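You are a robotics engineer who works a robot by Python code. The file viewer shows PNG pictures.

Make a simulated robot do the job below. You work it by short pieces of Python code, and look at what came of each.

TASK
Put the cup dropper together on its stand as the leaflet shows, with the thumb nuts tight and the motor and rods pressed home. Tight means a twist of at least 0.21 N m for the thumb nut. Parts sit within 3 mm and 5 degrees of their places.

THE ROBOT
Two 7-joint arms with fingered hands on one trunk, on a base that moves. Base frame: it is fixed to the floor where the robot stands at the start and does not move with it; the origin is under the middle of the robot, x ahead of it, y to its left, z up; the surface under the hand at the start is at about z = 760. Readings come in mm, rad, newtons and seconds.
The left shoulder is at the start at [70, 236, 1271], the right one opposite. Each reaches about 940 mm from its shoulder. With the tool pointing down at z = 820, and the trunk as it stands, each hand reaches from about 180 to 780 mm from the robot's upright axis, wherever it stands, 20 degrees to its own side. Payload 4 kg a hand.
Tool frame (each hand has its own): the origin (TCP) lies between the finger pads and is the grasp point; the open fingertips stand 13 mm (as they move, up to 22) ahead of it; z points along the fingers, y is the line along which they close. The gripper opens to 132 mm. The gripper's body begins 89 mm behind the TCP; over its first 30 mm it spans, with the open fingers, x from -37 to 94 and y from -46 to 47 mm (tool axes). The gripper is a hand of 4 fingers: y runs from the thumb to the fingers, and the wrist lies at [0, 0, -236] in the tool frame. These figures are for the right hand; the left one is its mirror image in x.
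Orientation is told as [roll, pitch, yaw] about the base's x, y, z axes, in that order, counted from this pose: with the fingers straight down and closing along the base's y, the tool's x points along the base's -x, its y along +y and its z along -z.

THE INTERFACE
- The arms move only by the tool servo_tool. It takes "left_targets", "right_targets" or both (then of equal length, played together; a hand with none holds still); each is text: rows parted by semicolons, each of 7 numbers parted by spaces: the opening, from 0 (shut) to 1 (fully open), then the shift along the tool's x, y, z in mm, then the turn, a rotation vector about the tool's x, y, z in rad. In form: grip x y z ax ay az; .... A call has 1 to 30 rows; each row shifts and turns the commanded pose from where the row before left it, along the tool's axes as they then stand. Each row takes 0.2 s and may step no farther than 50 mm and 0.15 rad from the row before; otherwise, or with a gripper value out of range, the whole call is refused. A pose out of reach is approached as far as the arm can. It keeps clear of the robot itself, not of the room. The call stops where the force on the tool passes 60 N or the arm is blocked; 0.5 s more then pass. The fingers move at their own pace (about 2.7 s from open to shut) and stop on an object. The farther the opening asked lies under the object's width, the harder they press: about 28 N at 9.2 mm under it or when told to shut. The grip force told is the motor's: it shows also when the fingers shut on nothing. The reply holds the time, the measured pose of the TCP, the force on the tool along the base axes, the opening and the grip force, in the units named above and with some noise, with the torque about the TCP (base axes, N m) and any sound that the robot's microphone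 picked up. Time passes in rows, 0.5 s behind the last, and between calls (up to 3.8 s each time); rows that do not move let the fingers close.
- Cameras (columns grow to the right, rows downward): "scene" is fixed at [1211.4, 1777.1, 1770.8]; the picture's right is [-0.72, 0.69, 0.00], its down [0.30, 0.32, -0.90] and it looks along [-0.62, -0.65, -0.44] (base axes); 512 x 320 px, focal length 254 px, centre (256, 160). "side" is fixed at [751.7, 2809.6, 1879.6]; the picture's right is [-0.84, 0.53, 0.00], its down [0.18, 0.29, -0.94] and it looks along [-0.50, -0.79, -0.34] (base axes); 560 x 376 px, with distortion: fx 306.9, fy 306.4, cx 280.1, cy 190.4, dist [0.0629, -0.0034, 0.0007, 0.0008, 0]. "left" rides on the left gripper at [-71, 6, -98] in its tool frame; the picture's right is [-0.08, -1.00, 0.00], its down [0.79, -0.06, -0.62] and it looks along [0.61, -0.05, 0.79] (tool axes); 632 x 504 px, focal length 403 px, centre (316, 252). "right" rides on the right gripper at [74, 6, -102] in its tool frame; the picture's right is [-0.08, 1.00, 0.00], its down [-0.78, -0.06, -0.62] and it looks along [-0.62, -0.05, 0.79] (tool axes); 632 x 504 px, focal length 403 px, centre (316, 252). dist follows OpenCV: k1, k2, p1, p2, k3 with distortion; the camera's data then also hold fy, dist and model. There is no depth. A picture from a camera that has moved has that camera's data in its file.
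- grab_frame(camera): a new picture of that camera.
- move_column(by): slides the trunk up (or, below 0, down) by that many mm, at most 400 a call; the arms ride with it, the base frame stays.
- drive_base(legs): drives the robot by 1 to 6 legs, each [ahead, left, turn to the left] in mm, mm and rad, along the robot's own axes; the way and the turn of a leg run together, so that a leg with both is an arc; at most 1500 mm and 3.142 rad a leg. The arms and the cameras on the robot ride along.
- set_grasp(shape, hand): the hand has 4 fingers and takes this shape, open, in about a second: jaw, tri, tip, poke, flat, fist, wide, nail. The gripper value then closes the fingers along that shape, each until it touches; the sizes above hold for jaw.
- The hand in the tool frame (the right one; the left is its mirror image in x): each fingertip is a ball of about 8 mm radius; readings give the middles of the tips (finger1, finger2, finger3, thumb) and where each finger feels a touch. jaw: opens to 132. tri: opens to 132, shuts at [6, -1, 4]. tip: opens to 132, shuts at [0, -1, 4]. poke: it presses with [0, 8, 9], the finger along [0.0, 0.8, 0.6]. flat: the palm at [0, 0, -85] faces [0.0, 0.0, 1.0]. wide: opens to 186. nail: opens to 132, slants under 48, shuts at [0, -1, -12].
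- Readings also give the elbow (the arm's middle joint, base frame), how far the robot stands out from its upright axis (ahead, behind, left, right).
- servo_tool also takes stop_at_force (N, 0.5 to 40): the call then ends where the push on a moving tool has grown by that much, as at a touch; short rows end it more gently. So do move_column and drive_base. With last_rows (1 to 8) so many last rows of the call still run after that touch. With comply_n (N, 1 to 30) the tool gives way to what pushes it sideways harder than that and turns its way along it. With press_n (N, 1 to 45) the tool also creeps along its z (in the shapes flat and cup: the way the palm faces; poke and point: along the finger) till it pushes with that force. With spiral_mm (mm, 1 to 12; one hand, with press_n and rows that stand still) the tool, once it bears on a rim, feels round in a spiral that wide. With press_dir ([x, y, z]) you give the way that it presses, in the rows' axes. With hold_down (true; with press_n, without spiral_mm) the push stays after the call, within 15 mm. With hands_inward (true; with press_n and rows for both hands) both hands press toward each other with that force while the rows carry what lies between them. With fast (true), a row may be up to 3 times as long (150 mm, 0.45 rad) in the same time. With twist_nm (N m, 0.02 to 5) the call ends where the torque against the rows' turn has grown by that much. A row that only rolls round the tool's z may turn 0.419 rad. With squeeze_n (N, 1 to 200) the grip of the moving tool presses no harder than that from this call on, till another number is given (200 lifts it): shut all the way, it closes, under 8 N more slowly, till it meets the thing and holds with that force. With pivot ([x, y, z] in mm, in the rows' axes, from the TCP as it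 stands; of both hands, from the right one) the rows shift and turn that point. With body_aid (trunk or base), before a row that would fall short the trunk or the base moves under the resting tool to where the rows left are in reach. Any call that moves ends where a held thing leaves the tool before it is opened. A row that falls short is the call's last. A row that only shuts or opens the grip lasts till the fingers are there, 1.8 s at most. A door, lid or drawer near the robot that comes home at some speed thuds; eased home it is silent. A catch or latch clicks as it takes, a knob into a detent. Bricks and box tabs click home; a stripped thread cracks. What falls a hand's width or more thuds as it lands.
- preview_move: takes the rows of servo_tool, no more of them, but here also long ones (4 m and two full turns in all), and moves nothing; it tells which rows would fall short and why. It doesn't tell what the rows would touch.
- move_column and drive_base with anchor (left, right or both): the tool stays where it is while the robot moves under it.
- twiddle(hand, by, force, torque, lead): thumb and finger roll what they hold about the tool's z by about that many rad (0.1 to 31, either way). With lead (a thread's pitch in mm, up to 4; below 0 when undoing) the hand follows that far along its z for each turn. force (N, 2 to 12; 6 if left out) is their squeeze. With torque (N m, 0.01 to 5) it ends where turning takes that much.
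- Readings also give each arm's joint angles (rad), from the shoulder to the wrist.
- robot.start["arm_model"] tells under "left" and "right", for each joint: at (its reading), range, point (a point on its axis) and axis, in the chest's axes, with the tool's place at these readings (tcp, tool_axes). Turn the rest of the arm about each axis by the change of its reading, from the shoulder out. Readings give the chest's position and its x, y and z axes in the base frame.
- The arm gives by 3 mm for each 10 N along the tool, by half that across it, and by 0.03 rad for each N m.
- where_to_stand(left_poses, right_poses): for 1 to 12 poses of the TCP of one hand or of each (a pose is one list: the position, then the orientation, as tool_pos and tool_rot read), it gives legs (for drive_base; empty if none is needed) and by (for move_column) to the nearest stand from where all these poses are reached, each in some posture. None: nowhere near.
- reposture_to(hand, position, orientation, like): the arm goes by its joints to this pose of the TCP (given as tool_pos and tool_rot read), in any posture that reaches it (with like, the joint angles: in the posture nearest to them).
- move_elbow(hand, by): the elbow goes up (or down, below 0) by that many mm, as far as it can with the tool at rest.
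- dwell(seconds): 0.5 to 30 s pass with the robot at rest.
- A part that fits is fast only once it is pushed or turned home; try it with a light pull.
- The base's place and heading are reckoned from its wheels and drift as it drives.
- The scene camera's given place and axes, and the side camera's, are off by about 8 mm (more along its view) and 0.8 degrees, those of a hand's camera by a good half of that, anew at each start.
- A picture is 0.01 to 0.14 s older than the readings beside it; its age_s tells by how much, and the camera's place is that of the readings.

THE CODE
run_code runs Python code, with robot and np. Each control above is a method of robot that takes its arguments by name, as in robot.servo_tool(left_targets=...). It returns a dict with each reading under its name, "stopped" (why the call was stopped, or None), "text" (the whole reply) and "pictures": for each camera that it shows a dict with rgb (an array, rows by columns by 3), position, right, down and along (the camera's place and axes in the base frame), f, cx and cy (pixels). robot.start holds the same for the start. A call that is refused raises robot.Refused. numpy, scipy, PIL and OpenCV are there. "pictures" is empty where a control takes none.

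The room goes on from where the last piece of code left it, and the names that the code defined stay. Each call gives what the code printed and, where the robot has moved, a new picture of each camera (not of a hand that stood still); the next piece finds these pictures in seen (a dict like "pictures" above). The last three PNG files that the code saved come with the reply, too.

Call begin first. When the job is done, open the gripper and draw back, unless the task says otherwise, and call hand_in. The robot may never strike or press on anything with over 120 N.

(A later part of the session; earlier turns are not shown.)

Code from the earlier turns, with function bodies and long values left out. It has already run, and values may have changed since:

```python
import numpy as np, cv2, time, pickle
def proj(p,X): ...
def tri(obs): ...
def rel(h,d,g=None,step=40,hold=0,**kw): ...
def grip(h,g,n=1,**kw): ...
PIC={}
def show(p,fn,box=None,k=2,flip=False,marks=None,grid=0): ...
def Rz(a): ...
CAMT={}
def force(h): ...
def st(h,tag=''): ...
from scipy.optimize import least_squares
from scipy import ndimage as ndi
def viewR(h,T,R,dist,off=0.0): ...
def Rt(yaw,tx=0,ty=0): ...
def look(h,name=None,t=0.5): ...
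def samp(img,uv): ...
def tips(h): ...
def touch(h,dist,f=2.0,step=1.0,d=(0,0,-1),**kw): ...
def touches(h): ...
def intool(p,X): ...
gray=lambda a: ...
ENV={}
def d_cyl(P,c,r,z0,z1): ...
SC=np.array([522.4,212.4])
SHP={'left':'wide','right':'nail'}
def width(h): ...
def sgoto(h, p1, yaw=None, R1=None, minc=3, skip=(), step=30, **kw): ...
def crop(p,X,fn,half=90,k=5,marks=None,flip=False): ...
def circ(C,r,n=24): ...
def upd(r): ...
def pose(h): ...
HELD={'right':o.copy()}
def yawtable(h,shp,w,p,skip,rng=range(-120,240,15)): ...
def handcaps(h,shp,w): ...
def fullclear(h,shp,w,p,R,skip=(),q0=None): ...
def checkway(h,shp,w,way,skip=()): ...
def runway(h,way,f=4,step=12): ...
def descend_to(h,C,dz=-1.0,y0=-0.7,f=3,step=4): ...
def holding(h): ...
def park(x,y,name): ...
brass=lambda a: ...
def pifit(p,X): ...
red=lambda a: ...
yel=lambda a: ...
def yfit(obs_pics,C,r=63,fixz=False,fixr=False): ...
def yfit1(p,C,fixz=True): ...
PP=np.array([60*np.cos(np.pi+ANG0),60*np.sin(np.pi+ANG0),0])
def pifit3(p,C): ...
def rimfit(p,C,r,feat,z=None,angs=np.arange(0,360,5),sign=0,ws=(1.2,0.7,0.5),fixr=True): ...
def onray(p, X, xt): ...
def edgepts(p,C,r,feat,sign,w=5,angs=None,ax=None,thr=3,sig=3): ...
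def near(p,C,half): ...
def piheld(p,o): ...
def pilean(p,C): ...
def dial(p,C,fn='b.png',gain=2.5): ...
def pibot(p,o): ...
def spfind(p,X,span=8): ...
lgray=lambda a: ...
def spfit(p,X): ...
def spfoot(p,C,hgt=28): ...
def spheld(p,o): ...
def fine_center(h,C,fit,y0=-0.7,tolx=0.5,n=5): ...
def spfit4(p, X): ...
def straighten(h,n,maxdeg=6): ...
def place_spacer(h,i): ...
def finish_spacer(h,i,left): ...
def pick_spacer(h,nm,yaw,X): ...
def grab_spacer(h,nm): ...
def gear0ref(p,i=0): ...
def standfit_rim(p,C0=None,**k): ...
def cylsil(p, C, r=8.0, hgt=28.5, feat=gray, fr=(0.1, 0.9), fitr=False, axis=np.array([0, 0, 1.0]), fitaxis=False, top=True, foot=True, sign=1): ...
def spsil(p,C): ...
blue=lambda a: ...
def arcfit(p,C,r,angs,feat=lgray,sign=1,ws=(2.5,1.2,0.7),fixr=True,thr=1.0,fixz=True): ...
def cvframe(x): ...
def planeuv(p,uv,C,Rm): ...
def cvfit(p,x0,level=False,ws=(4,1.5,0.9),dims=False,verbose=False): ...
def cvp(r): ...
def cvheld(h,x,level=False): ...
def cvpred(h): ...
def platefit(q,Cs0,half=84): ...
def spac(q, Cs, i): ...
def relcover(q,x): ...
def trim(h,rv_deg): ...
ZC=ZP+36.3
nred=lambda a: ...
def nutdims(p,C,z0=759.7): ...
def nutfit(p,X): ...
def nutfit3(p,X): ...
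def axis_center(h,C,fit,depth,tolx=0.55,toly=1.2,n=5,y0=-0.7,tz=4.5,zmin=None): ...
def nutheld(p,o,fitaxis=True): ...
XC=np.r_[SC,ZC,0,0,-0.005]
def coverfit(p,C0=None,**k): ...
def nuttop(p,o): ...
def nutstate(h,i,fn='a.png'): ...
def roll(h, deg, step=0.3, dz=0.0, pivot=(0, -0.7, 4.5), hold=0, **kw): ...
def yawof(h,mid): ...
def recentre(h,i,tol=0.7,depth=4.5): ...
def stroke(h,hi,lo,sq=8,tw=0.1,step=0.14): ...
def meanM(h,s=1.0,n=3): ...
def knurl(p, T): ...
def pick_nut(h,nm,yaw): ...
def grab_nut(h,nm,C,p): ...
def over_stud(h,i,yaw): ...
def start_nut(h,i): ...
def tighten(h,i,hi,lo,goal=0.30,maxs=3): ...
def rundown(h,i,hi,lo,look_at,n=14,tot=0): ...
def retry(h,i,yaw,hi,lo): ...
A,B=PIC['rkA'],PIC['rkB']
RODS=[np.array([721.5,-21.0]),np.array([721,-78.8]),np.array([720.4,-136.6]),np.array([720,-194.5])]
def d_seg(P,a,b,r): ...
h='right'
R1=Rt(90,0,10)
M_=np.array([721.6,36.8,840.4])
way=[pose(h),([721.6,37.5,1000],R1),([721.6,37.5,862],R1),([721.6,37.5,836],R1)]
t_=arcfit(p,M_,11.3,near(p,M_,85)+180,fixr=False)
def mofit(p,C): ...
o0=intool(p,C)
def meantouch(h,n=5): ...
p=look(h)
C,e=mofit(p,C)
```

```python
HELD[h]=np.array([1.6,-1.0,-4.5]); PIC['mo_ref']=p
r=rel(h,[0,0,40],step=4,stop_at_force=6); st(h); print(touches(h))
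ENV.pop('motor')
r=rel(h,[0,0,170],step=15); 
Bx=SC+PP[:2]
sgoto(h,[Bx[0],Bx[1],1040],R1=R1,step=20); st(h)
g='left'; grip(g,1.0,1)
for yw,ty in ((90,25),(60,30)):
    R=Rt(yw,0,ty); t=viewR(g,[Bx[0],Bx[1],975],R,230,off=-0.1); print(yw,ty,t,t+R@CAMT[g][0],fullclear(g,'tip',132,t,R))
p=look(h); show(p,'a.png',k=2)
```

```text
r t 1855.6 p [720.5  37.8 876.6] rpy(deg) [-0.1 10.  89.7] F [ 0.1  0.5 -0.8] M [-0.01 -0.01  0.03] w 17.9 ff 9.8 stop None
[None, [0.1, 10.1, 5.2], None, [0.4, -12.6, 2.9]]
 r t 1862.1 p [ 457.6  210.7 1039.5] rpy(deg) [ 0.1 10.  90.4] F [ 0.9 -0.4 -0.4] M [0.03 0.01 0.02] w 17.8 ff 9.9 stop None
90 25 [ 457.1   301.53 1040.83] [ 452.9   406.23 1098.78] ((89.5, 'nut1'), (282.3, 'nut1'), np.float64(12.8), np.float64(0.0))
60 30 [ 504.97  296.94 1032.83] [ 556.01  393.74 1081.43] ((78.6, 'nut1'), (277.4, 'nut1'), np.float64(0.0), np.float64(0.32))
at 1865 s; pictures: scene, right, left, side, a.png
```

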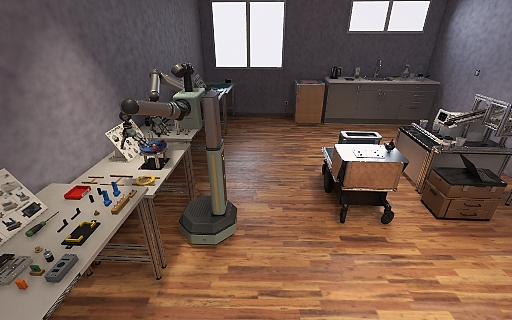

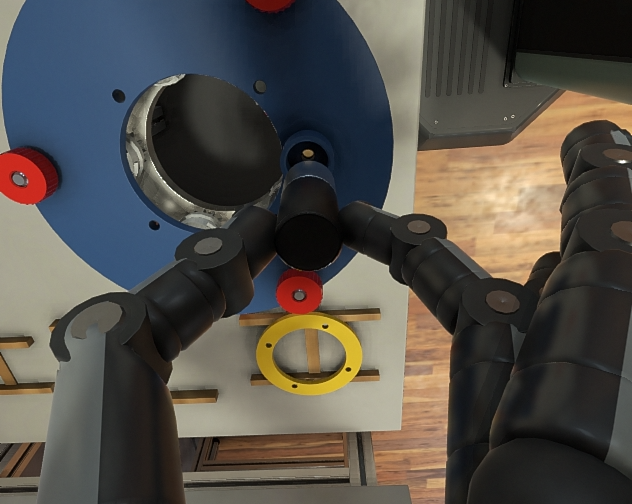

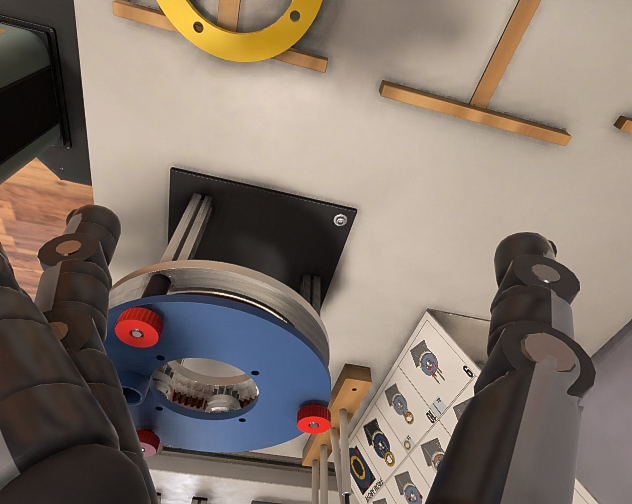

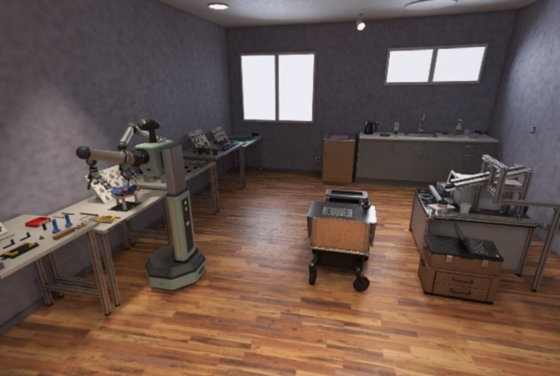

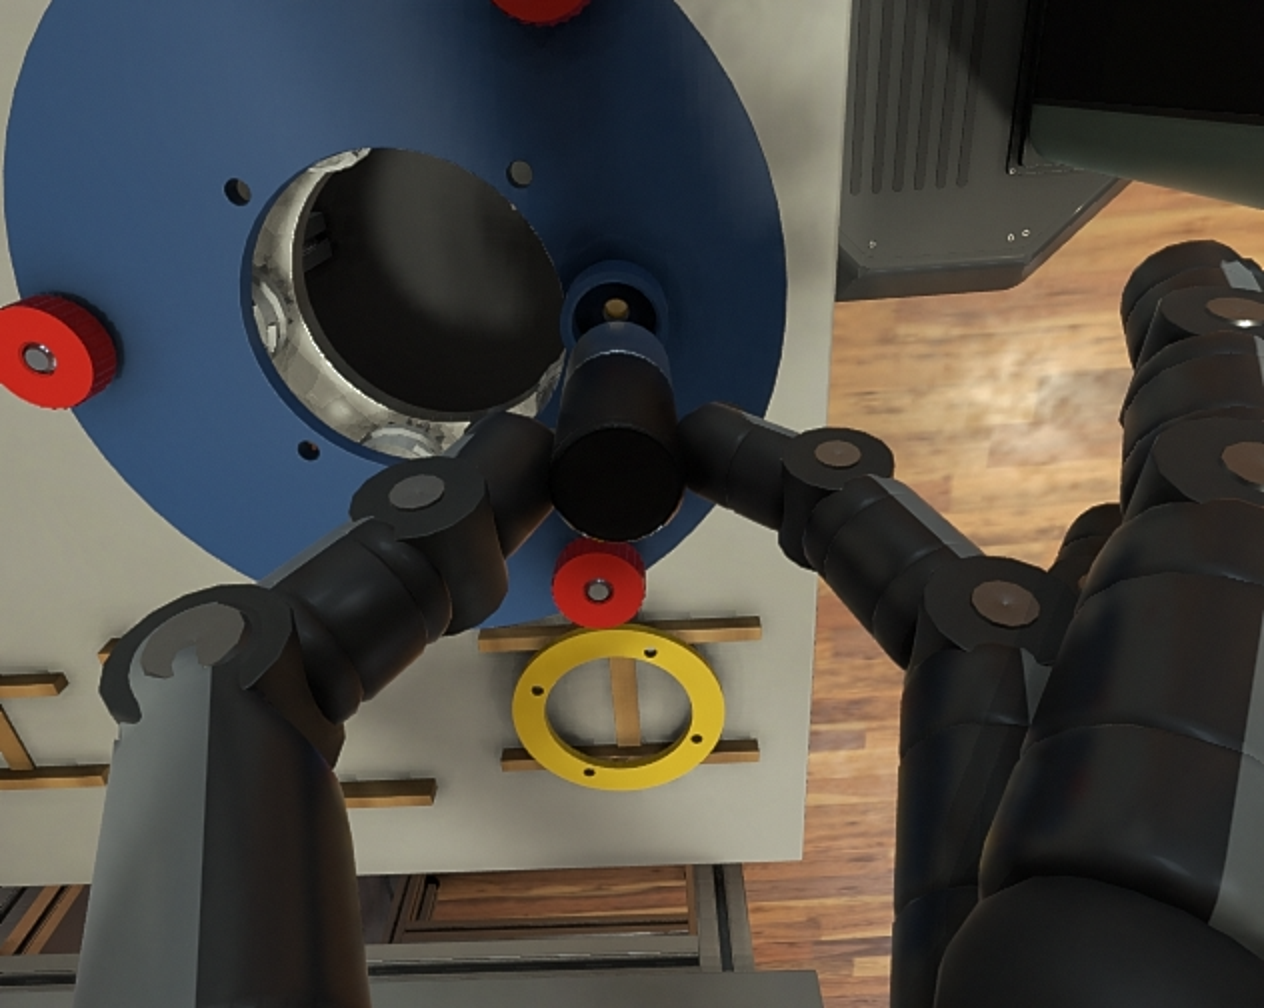

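```python
def handgap(pL,RL,wL,sL):
    a=handcaps('left',sL,wL); b=handcaps('right',SHP['right'] if SHP['right']!='tip' else 'tip+',width('right')); t,R=pose('right')
    A_=pL+a[:,:3]@RL.T; B_=t+b[:,:3]@R.T
    return float((np.linalg.norm(A_[:,None]-B_[None],axis=2)-a[:,3:4]-b[None,:,3]).min())
for yw,ty,ds in ((20,30,280),(10,25,270),(25,25,260)):
    R=Rt(yw,0,ty); t=viewR(g,[Bx[0],Bx[1],965],R,ds,off=-0.1); print(yw,ty,t,t+R@CAMT[g][0],fullclear(g,'tip',132,t,R),handgap(t,R,132,'tip'),handgap(t+[0,0,50],R,132,'tip'))
```

```text
20 30 [ 590.12  266.93 1045.97] [ 691.44  308.28 1094.57] ((84.7, 'nut0'), (285.6, 'nut0'), np.float64(0.0), np.float64(0.32)) 92.65314451358424 92.67613532799528
10 25 [ 581.92  240.74 1052.36] [ 684.3   263.06 1110.31] ((97.9, 'nut0'), (287.7, 'nut0'), np.float64(0.0), np.float64(0.35)) 72.16508587179514 80.08290588871446
25 25 [ 563.11  266.79 1046.98] [ 656.23  314.84 1104.92] ((86.7, 'nut0'), (288.6, 'nut0'), np.float64(0.0), np.float64(0.37)) 56.43571935473504 67.9270953496533
at 1865 s; pictures: none, as the robot has not moved
```

```python
RV=Rt(15,0,32); tv=viewR(g,[Bx[0],Bx[1],965],RV,275,off=-0.1); print(tv,handgap(tv,RV,132,'tip'))
sgoto(g,[640,400,1050],R1=Rt(50,0,20),step=25); sgoto(g,tv,R1=RV,step=15)
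q=look(g,'moL'); p=look(h,'moR'); show(q,'a.png',k=2,grid=40); crop(q,[458,211,1000],'b.png',half=70,k=7)
```

```text
[ 592.71  254.94 1038.93] 97.05039789717566
at 1871 s; pictures: scene, left, side, a.png, b.png
```

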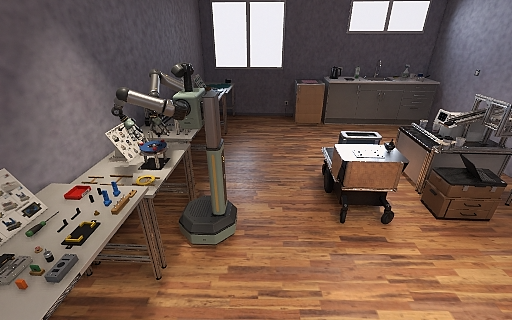

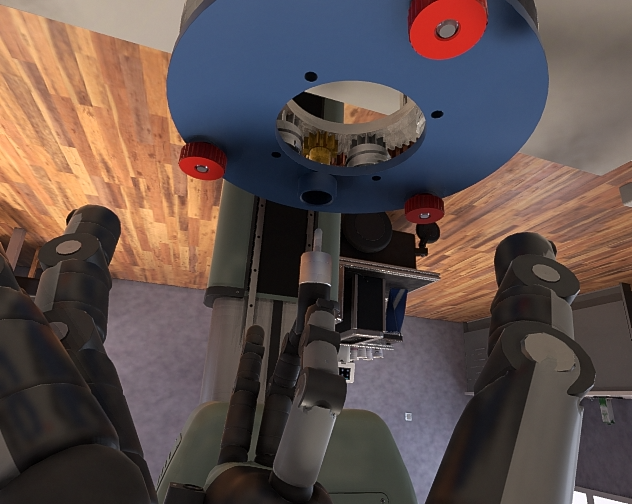

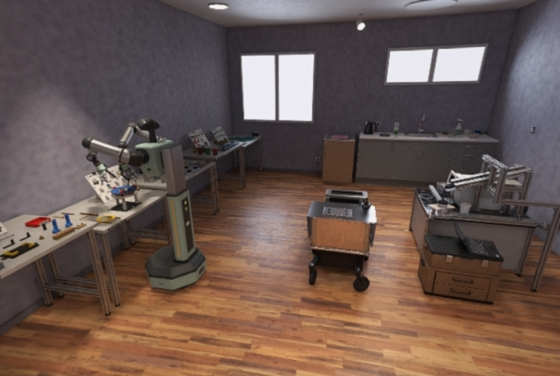

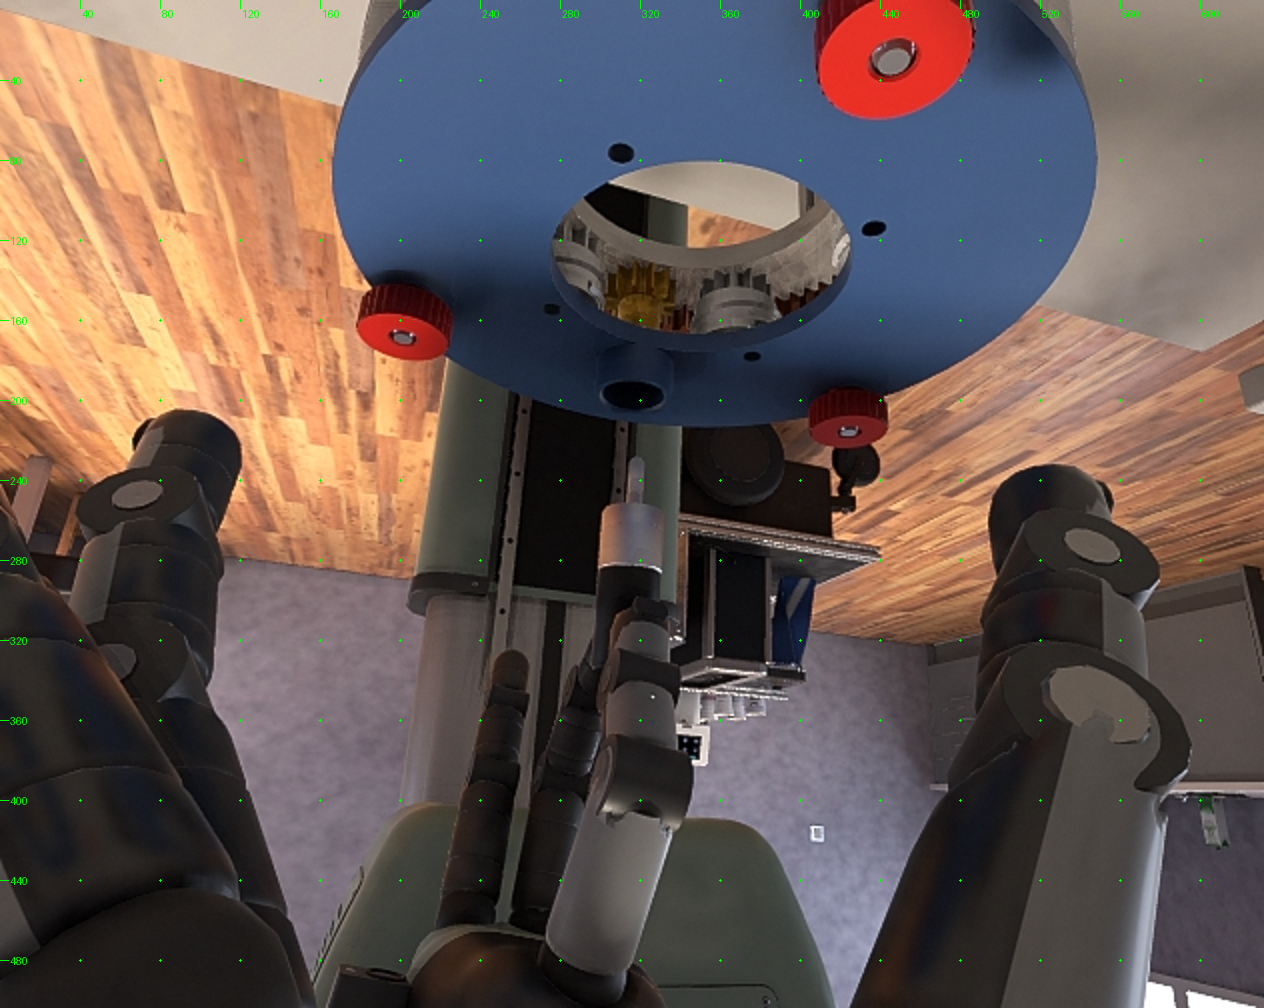

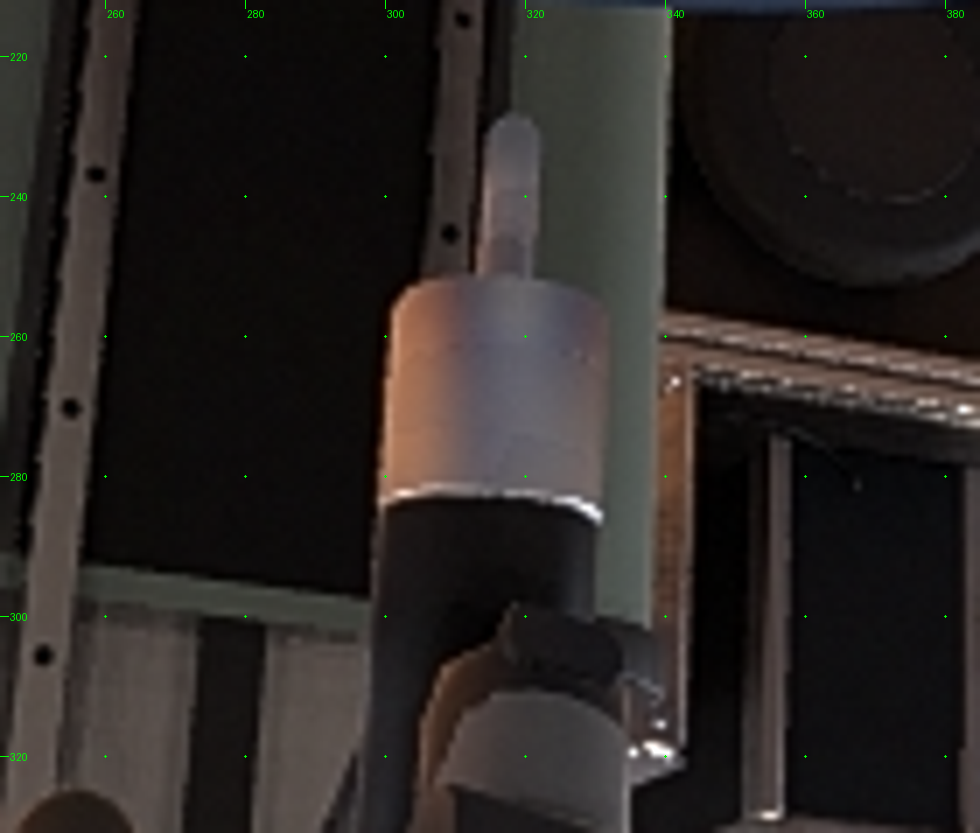

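```python
def tocover(p,x0=None):
    # copy of the picture with the camera shifted so that the cover lies at its nominal place
    rr=cvfit(p,XC if x0 is None else x0,level=True,ws=(5,2.5,1.5,0.9)); d=XC[:3]-rr[0][:3]; q=dict(p); q['position']=p['position']+d; q['tool']=(p['tool'][0]+d,p['tool'][1]); q['shift']=d; q['cv']=rr; return q
def sideobs(p,P0,ax,secs,w,thr=4):
    # silhouette edge points of coaxial cylinders; P0: origin on the axis, ax: upward unit axis; secs: (s0,s1,r)
    img=p['rgb'].astype(float); out=[]
    for s0,s1,r in secs:
        for s in np.linspace(s0,s1,max(4,int(abs(s1-s0)/1.5))):
            c=P0+ax*s; v=p['position']-c; vp=v-ax*(v@ax); D=np.linalg.norm(vp); e1=vp/D; e2=np.cross(ax,e1); a0=np.arccos(r/D)
            for sg in (1,-1):
                n=np.cos(a0)*e1+sg*np.sin(a0)*e2; pad=12;k=int(w*10);rr=np.arange(-k-pad,k+pad+1)*0.1
                uv=proj(p,c+(r+rr)[:,None]*n)
                if uv.min()<2 or uv[:,0].max()>630 or uv[:,1].max()>502: continue
                gq=np.sqrt(sum(ndi.gaussian_filter1d(samp(img[...,ch],uv),3,order=1,mode='nearest')**2 for ch in range(3))/3)*10
                j=gq[pad:-pad].argmax()+pad
                if pad<j<len(rr)-pad-1 and gq[j]>thr: out.append((*uv[j],r,sg,s))
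    return np.array(out).reshape(-1,5)
def raydist(p,uv,P0,ax):
    d=p['along']+((uv[:,:1]-p['cx'])/p['f'])*p['right']+((uv[:,1:2]-p['cy'])/p['f'])*p['down']; n=np.cross(ax,d); n/=np.linalg.norm(n,axis=1)[:,None]
    return n@(P0-p['position'])
def axisfit(views,P0,ax,ws=(2.5,1.2,0.8),prior=0.02,verbose=False):
    P0=np.array(P0,float); x=np.r_[P0[:2],ax[0]/ax[2],ax[1]/ax[2]]; x0=x.copy()
    un=lambda x:(np.r_[x[:2],P0[2]],np.r_[x[2:4],1]/np.linalg.norm(np.r_[x[2:4],1]))
    for w in ws:
        obs=[(p,sideobs(p,*un(x),secs,w)) for p,secs in views]
        def f(x): return np.concatenate([raydist(p,o,*un(x))-o[:,3]*o[:,2] for p,o in obs]+[(x-x0)*[prior,prior,prior*30,prior*30]])
        s=least_squares(f,x,loss='cauchy',f_scale=0.25,x_scale=[1,1,.02,.02]); x=s.x
    if verbose:
        for p,o in obs:
            e=raydist(p,o,*un(x))*o[:,3]; print('    ',[(r,int((o[:,2]==r).sum()),round(float(np.median(e[(o[:,2]==r)&(o[:,3]>0)])),2),round(float(np.median(e[(o[:,2]==r)&(o[:,3]<0)])),2)) for r in np.unique(o[:,2])])
    return (*un(x),round(float(np.median(np.abs(s.fun))),2),obs)
XC=np.r_[SC,ZC,0,0,np.radians(-0.45)]
pc,qc=tocover(p),tocover(q); print(cvp(pc['cv']),cvp(qc['cv']))
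Ct,e=mofit(pc,pc['tool'][0]+pc['tool'][1]@HELD[h]); print(Ct,e)
SECL=[(-58.5,-71,2.9),(-37,-53,11.0)]; SECR=[(-14,-33,11.0),(-37,-53,11.0)]
P0,ax,e,obs=axisfit([(pc,SECR),(qc,SECL)],Ct,np.array([0,0,1.]),ws=(4,2,1.2,0.8),verbose=True); print(P0,np.degrees(ax[:2]),e)
mk=np.array([P0+ax*s for s in (-35,-55,-65,-75)])
show(qc,'a.png',k=7,box=(270,170,370,310),marks=np.vstack([obs[1][1][:,:2],proj(qc,mk)])); show(pc,'b.png',k=6,box=(250,120,370,280),marks=np.vstack([obs[0][1][:,:2],proj(pc,circ(np.r_[Bx,ZC+14],14.7,16))]))
print(tri([(pc,308.2,154.5),(qc,*proj(qc,np.r_[Bx,ZC]))]))
```

```text
C [521.29 212.01 930.72] tilt [ 0. -0.] ang -0.43  (0.15, 'OIIhhh', 265) C [523.69 213.99 931.21] tilt [-0.  0.] ang -0.58  (0.2, 'OOIIhhhh', 330)
[ 458.17  209.64 1045.22] (np.float64(0.06), np.float64(10.54))
     [(np.float64(11.0), 33, 10.66, 10.91)]
     [(np.float64(2.9), 16, 2.91, 2.85), (np.float64(11.0), 20, 10.97, 11.0)]
[ 457.28  210.26 1045.22] [-4.43 -0.11] 0.1
(array([462.03, 212.23, 931.57]), [0.27, 0.27])
at 1871 s; pictures: a.png, b.png
```

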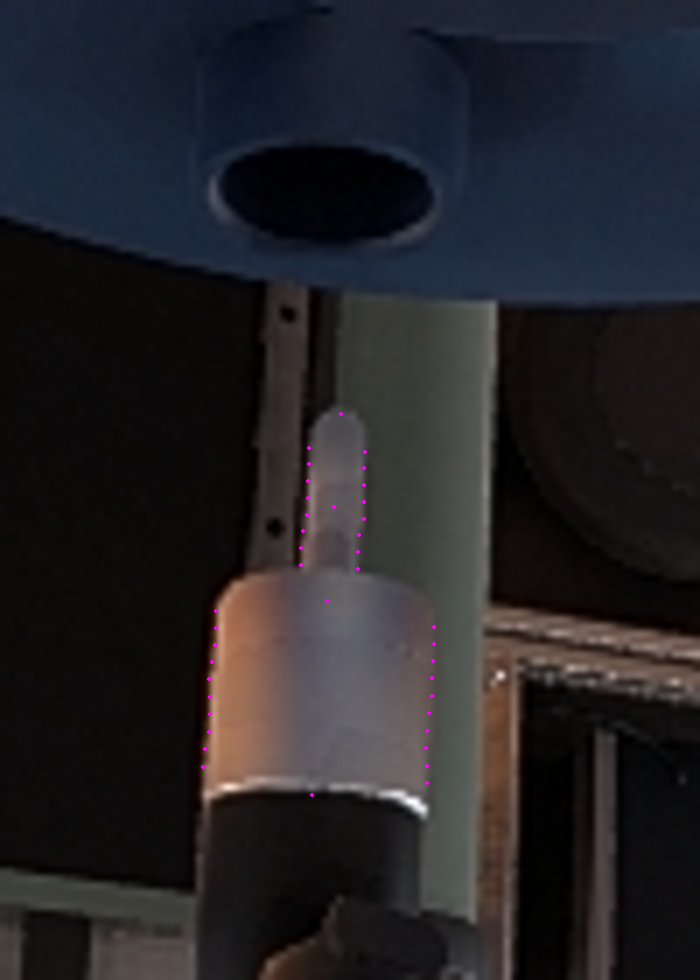

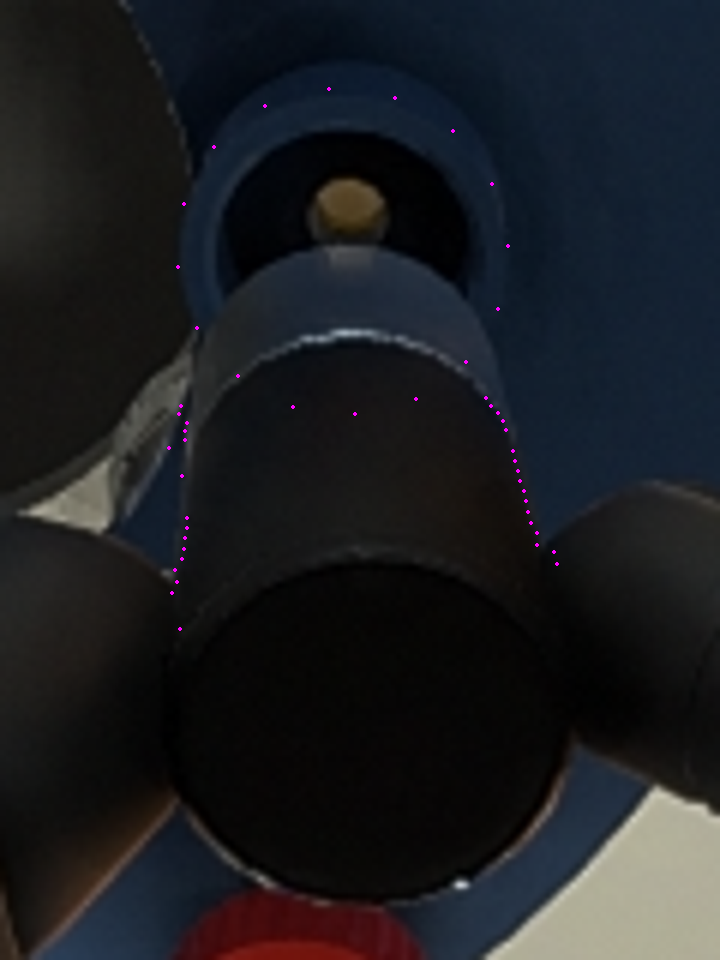

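```python
def moright(pc,Ct):
    Ct,e=mofit(pc,Ct); Cb,rr,e2,n=arcfit(pc,Ct-[0,0,35],10.8,near(pc,Ct,56),feat=lgray,sign=1,ws=(2.5,1.2,0.7)); return Ct,Cb,e,round(e2,2),n
ref=PIC['mo_ref']; a_,b_,*e=moright(ref,ref['tool'][0]+ref['tool'][1]@HELD[h]); print('in rack',(b_-a_),e)
def moaxis(pc,qc,P0,ax,secl):
    Ct,Cb,*e=moright(pc,pc['tool'][0]+pc['tool'][1]@HELD[h]); uvt,uvb=proj(pc,Ct),proj(pc,Cb)
    x=np.r_[P0,ax[0]/ax[2],ax[1]/ax[2]]; un=lambda x:(x[:3],np.r_[x[3:5],1]/np.linalg.norm(np.r_[x[3:5],1]))
    for w in (3,1.5,0.9):
        o=sideobs(qc,*un(x),secl,w)
        def f(x):
            P,a=un(x); return np.r_[(raydist(qc,o,P,a)-o[:,3]*o[:,2])*0.5,(proj(pc,P)-uvt)*0.6,(proj(pc,P-a*35)-uvb)*[0.6,0.1]]
        s=least_squares(f,x,loss='soft_l1',f_scale=0.3,x_scale=[1,1,1,.02,.02]); x=s.x
    P,a=un(x); print('  motor top',P,'lean',np.degrees(a[:2]),'res',round(float(np.median(np.abs(s.fun))),2),len(o),e,'in tool',intool(pc,P)); return P,a
P0,ax=moaxis(pc,qc,Ct,np.array([0,0,1.]),SECL)
BOSS=XC[:3]+Rz(XC[5])@np.array([-60,0,0.]); print(BOSS,'tip',P0-ax*75,'collar',P0-ax*55)
for q_ in (pc,qc): print(arcfit(q_,BOSS+[0,0,14],12.3,near(q_,BOSS,80),feat=lgray,sign=1,ws=(1.5,0.8),fixr=False))
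```

```text
in rack [  0.4    0.59 -35.  ] [(np.float64(0.06), np.float64(10.64)), np.float64(0.05), 29]
  motor top [ 458.23  210.23 1044.09] lean [-2.22  0.26] res 0.05 36 [(np.float64(0.06), np.float64(10.54)), np.float64(0.04), 29] in tool [ 0.99  0.07 -3.45]
[462.4  212.87 931.9 ] tip [461.13 209.88 969.14] collar [460.36 209.97 989.13]
(array([462.24, 212.78, 945.9 ]), np.float64(11.292364961320727), np.float64(0.06324642529487079), 41)
(array([462.58, 213.2 , 945.9 ]), np.float64(11.534620115276164), np.float64(0.22880223602216176), 41)
at 1871 s; pictures: none, as the robot has not moved
```

```python
HELD[h]=intool(pc,P0)
def mo_measure(secl,ax=np.array([0,0,1.])):
    pc=tocover(look(h)); qc=tocover(look(g)); P,a=moaxis(pc,qc,pc['tool'][0]+pc['tool'][1]@HELD[h],ax,secl); HELD[h]=intool(pc,P)
    tip=P-a*75; print('   tip-boss',(tip-BOSS).round(2),'collar-boss',(P-a*55-BOSS).round(2)); return pc,qc,P,a
straighten(h,ax); rel(h,[*(BOSS-P0)[:2],-18],step=5,hold=1)
for it in range(4):
    pc,qc,P0,ax=mo_measure(SECL); d=(BOSS-(P0-ax*65))[:2]
    if np.hypot(*ax[:2])>np.radians(1.0): straighten(h,ax); d=(BOSS-P0)[:2]
    elif np.hypot(*d)<0.5: break
    rel(h,[*(d*0.9),0],hold=1)
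show(qc,'a.png',k=7,box=(270,150,370,290),marks=proj(qc,np.array([BOSS+[0,0,s] for s in (14,30,50,70)])))
```

```text
motor top [ 464.13  213.52 1026.22] lean [ 0.17 -0.09] res 0.05 32 [(np.float64(0.06), np.float64(10.64)), np.float64(0.06), 29] in tool [ 1.33 -0.22 -4.07]
   tip-boss [ 1.51  0.76 19.33] collar-boss [ 1.56  0.73 39.33]
  motor top [ 463.01  211.52 1027.57] lean [ 0.18 -0.3 ] res 0.06 31 [(np.float64(0.07), np.float64(10.55)), np.float64(0.06), 29] in tool [ 1.54 -0.22 -4.25]
   tip-boss [ 0.37 -0.96 20.68] collar-boss [ 0.44 -1.06 40.68]
  motor top [ 463.1   212.55 1026.42] lean [ 0.21 -0.09] res 0.06 34 [(np.float64(0.07), np.float64(10.54)), np.float64(0.06), 29] in tool [ 1.45 -0.23 -4.1 ]
   tip-boss [ 0.43 -0.21 19.52] collar-boss [ 0.5  -0.24 39.52]
  motor top [ 462.41  213.16 1027.04] lean [ 0.2  -0.35] res 0.04 34 [(np.float64(0.06), np.float64(10.57)), np.float64(0.07), 29] in tool [ 1.77 -0.2  -4.55]
   tip-boss [-0.25  0.75 20.15] collar-boss [-0.18  0.63 40.15]
at 1879 s; pictures: scene, right, side, a.png
```

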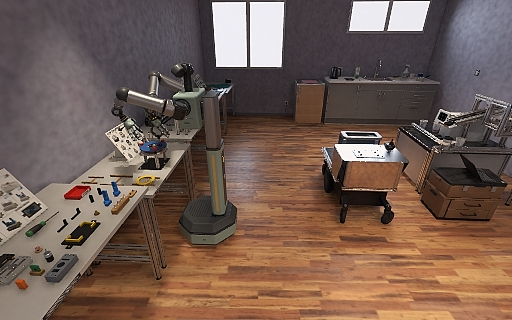

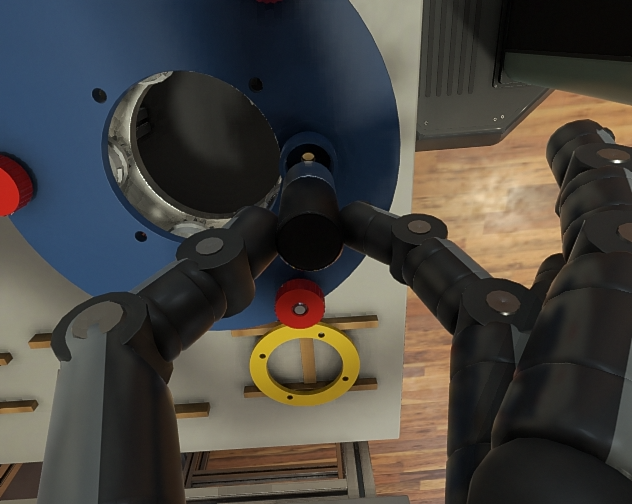

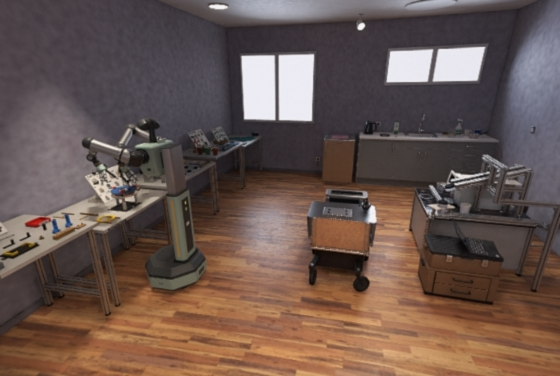

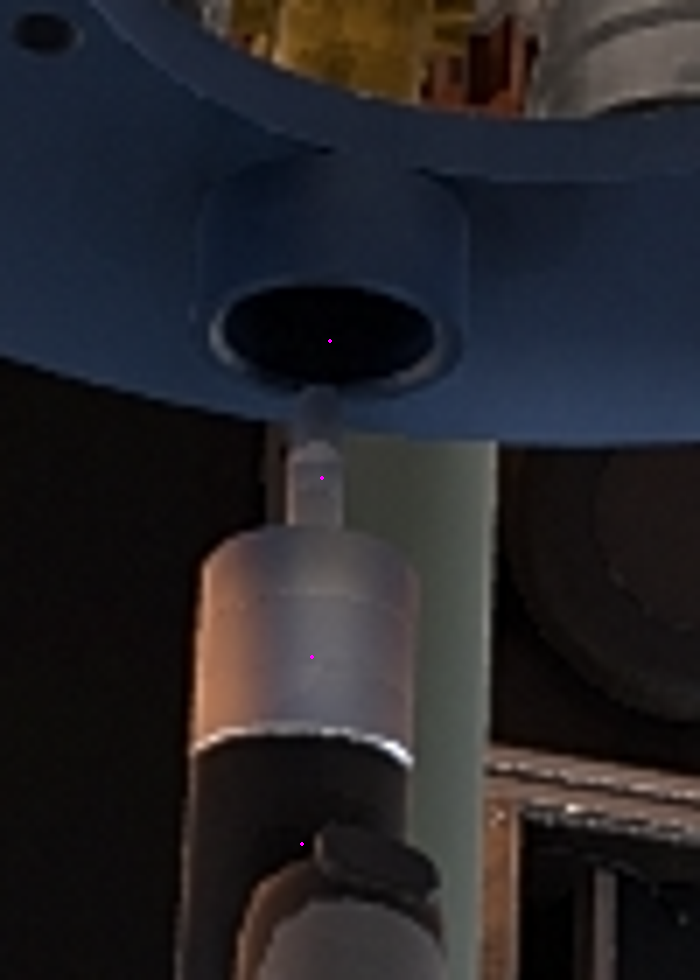

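```python
r=rel(h,[0,0,-17],step=3,stop_at_force=3)
SEC2=[(-24,-33,10.9),(-37,-53,11.0)]
for it in range(4):
    pc,qc,P0,ax=mo_measure(SEC2); d=(BOSS-(P0-ax*62))[:2]
    if np.hypot(*d)<0.55: break
    rel(h,[*(d*0.85),0],hold=1)
r=touch(h,22,f=3,step=1.0); st(h)
pc,qc,P0,ax=mo_measure([(-24,-33,10.9),(-36,-42,11.0)]); print(touches(h))
show(qc,'a.png',k=7,box=(270,150,370,290))
```

```text
motor top [ 462.98  214.63 1009.68] lean [0.36 0.6 ] res 0.07 30 [(np.float64(0.06), np.float64(10.5)), np.float64(0.06), 29] in tool [ 0.58 -0.37 -2.91]
   tip-boss [0.11 0.98 2.79] collar-boss [ 0.23  1.19 22.79]
  motor top [ 462.45  213.18 1009.9 ] lean [0.27 0.67] res 0.07 29 [(np.float64(0.07), np.float64(10.66)), np.float64(0.07), 29] in tool [ 0.75 -0.31 -3.45]
   tip-boss [-0.3  -0.57  3.01] collar-boss [-0.21 -0.34 23.01]
 r t 1888.2 p [462.4 213.5 983.2] rpy(deg) [ 2.2 10.  90.7] F [ 0.8 -0.8 -0.2] M [ 0.   -0.01 -0.03] w 17.9 ff 9.9 stop None
  motor top [462.83 214.09 987.06] lean [0.35 1.28] res 0.08 17 [(np.float64(0.08), np.float64(10.59)), np.float64(0.06), 29] in tool [ 0.74 -0.34 -3.44]
   tip-boss [ -0.03  -0.46 -19.81] collar-boss [ 0.09 -0.01  0.18]
[None, [0.6, 10.5, 5.5], None, [0.7, -12.0, 3.6]]
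at 1889 s; pictures: scene, right, side, a.png
```

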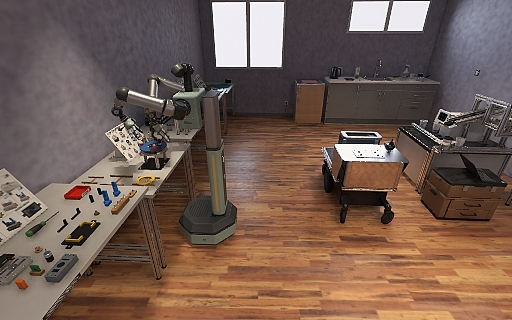

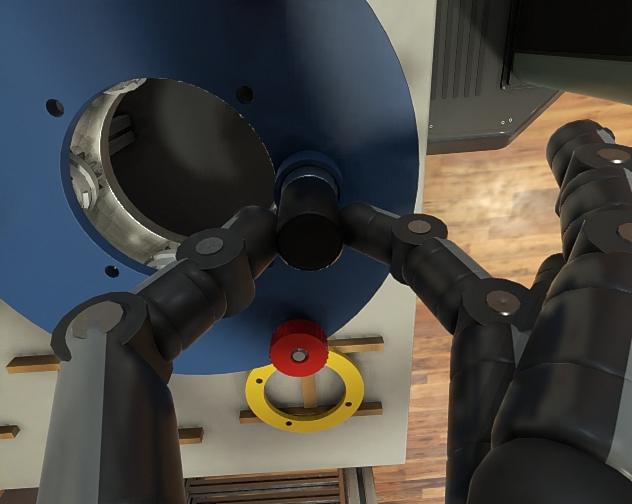

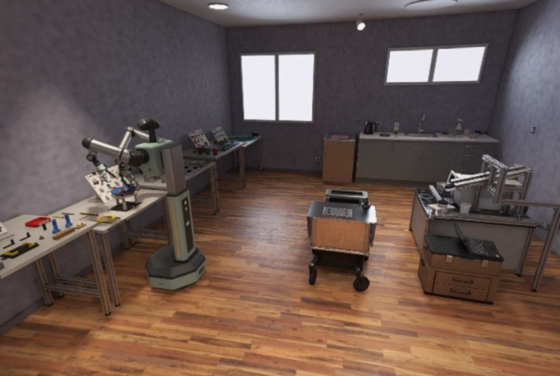

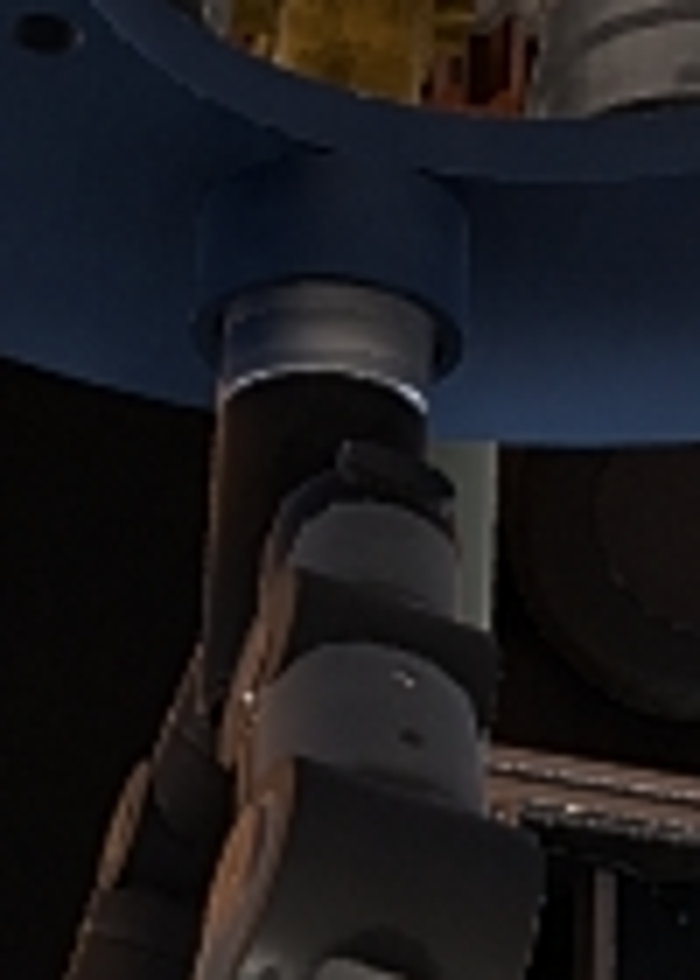

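```python
def collar_top(qc):
    # height of the bright collar edge over the cover, by its near arc in the side view
    best_=None; a=np.radians(near(qc,BOSS,45)); img=gray(qc['rgb'].astype(float)); zs=np.arange(14,32,0.05)
    s=np.array([samp(img,proj(qc,BOSS+np.c_[11*np.cos(a),11*np.sin(a),z+0*a])).mean() for z in zs]); gq=ndi.gaussian_filter1d(s,6,order=1); return zs[gq.argmin()]
print('collar top',collar_top(qc))
for k in range(3):
    r=touch(h,4,f=4,step=0.6); qc=tocover(look(g)); st(h); print('collar top',collar_top(qc),touches(h))
    if r['stopped']: break
show(qc,'a.png',k=7,box=(270,150,370,290))
```

```text
collar top 23.450000000000134
  [msg] heard: snap
  STOP: stopped in row 7 (right hand): the force on the tool changed by as muc
 r t 1891.7 p [462.7 213.9 981.5] rpy(deg) [ 2.2 10.  90.7] F [-1.2  1.7  0.1] M [0.01 0.02 0.01] w 16.9 ff 10.1 stop None
collar top 22.55000000000012 [None, [-0.7, 10.4, 3.7], None, [0.5, -12.5, 2.9]]
at 1892 s; pictures: scene, side, a.png
```

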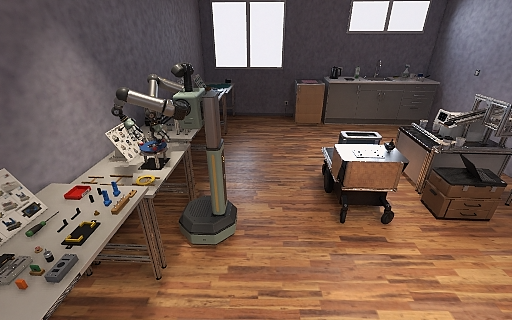

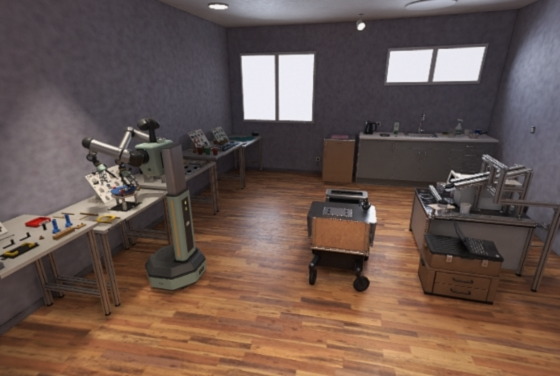

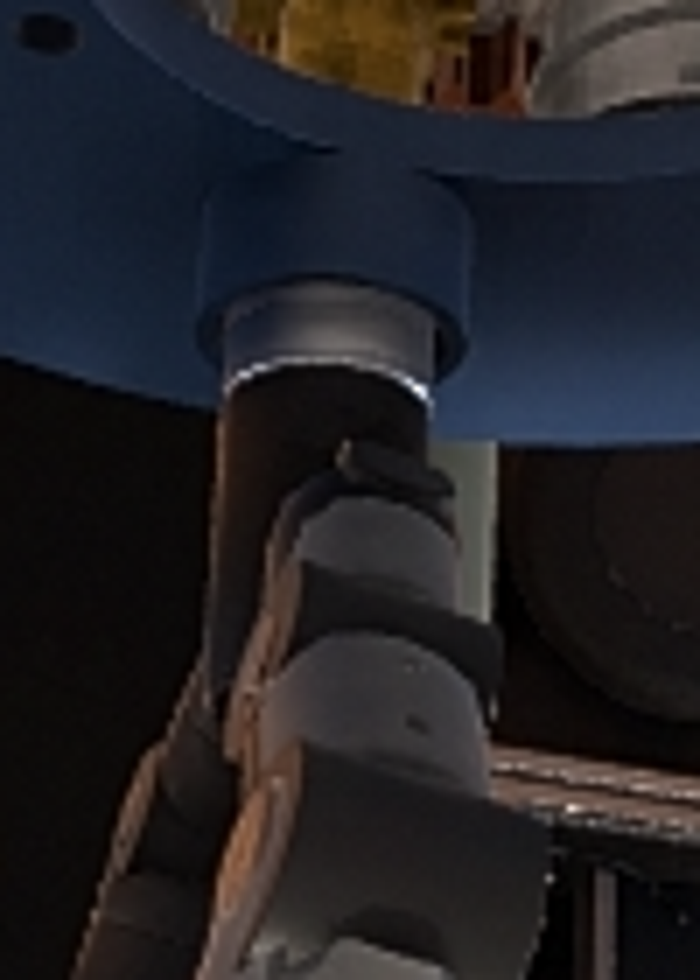

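```python
grip(h,0.06,2,squeeze_n=16)
r=touch(h,5,f=8,step=0.6); print(force(h)); qc=tocover(look(g)); print('collar top',collar_top(qc))
r=rel(h,[0,0,2.0],step=0.5,hold=2); print(force(h))
for k in range(4):
    if force(h)[2]<-3.0: break
    r=rel(h,[0,0,0.7],step=0.35,hold=3); qc=tocover(look(g)); print('pull',force(h),'collar top',collar_top(qc))
rel(h,[0,0,-1.0],step=0.5,hold=2); print(force(h))
grip(h,34/132,4); rel(h,[0,0,40],step=8,stop_at_force=4)
qc=tocover(look(g)); print('collar top',collar_top(qc)); show(qc,'a.png',k=7,box=(270,150,370,290))
ENV['motor']=(d_cyl,BOSS[:2],11.5,ZC,ZC+58)
```

```text
STOP: stopped in row 8 (right hand): the force on the tool changed by as muc
[0.12 0.99 1.7 ]
collar top 22.650000000000123
[-0.23  4.38 -4.5 ]
[-0.33  2.4  -2.  ]
collar top 22.600000000000122
at 1902 s; pictures: scene, right, side, a.png
```

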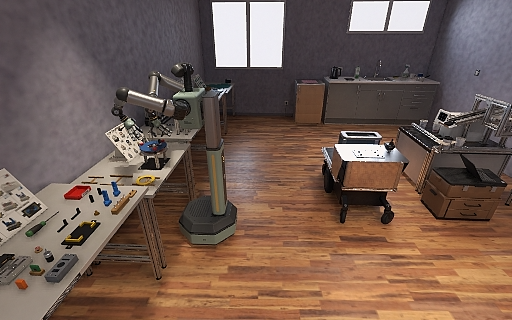

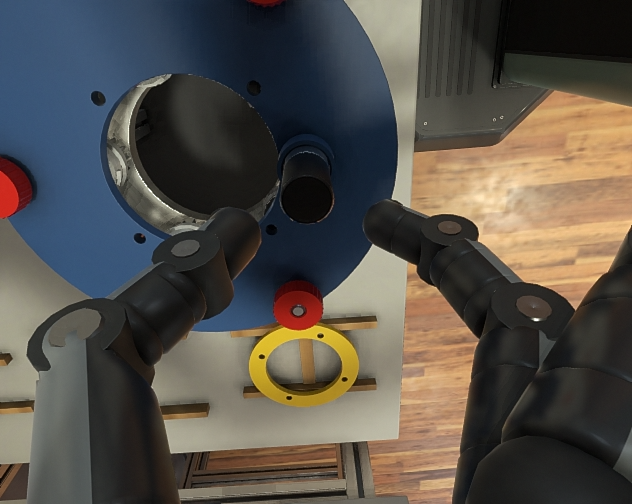

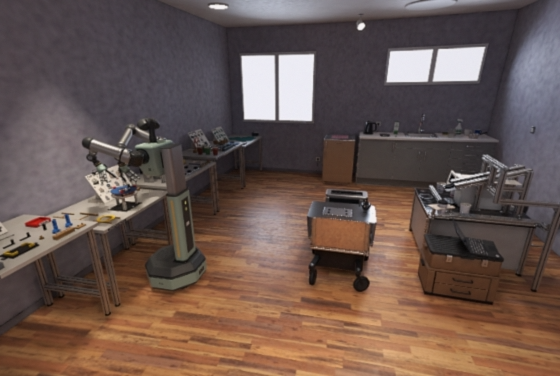

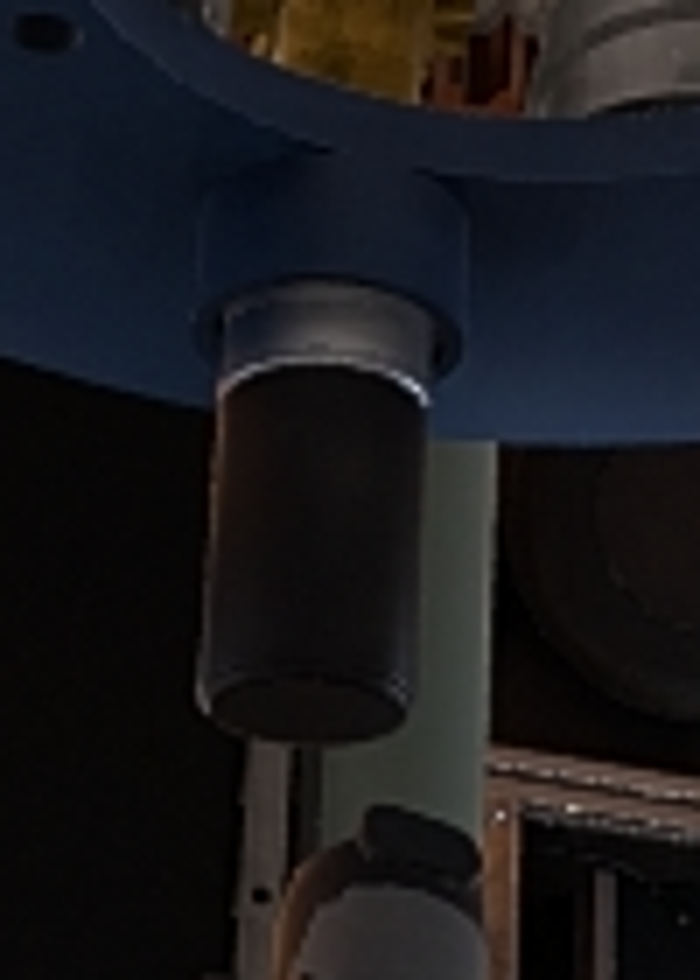

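```python
RV=Rt(12,0,32); tv=viewR(g,[550,215,955],RV,275,off=-0.1); print(tv,tv+RV@CAMT[g][0],fullclear(g,'tip',132,tv,RV))
sgoto(g,tv,R1=RV,step=20)
sgoto(h,[520,60,1040],90,step=25); grip(h,26/132,1)
for i in range(4): print(i,yawtable(h,'tip+',26,[*RODS[i],896],('rod%d'%i,),range(60,125,15)))
sgoto(h,[*RODS[3],1000],90,step=25); sgoto(h,[*RODS[3],948],90,step=10)
p=look(h,'r3a'); mk=np.array([[*RODS[3],z] for z in (786,850,903.6,918.8)]); crop(p,[*RODS[3],880],'a.png',half=90,k=5,marks=mk)
```

```text
[ 682.35  250.45 1028.93] [ 790.04  277.63 1073.68] ((94.7, 'nut0'), (215.9, 'leaflet'), np.float64(5.8), np.float64(0.0))
  [msg] left hand out of reach, approached as far as the arm can: row 5 (row 5: joint 3 at its end (1 is at the shoulder); short by 8.0 mm and 0.0 rad)
OFF BY 8.596599051687415 [ 1.96 -0.04 -2.54  1.   -1.3   1.35 -2.17]
['chest position: [203.8, 4.2, 1279.7]', 'chest axes: [[0.6963, -0.7177, -0.0037], [0.7177, 0.6963, -0.0009], [0.0032, -0.002, 1.0]]']
0 [(60, 13), (75, 22), (90, 29), (105, 35), (120, 30)]
1 [(60, 30), (75, 40), (90, 45), (105, 40), (120, 29)]
2 [(60, 32), (75, 40), (90, 45), (105, 40), (120, 30)]
3 [(60, 30), (75, 40), (90, 46), (105, 40), (120, 32)]
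at 1912 s; pictures: scene, right, left, side, a.png
```

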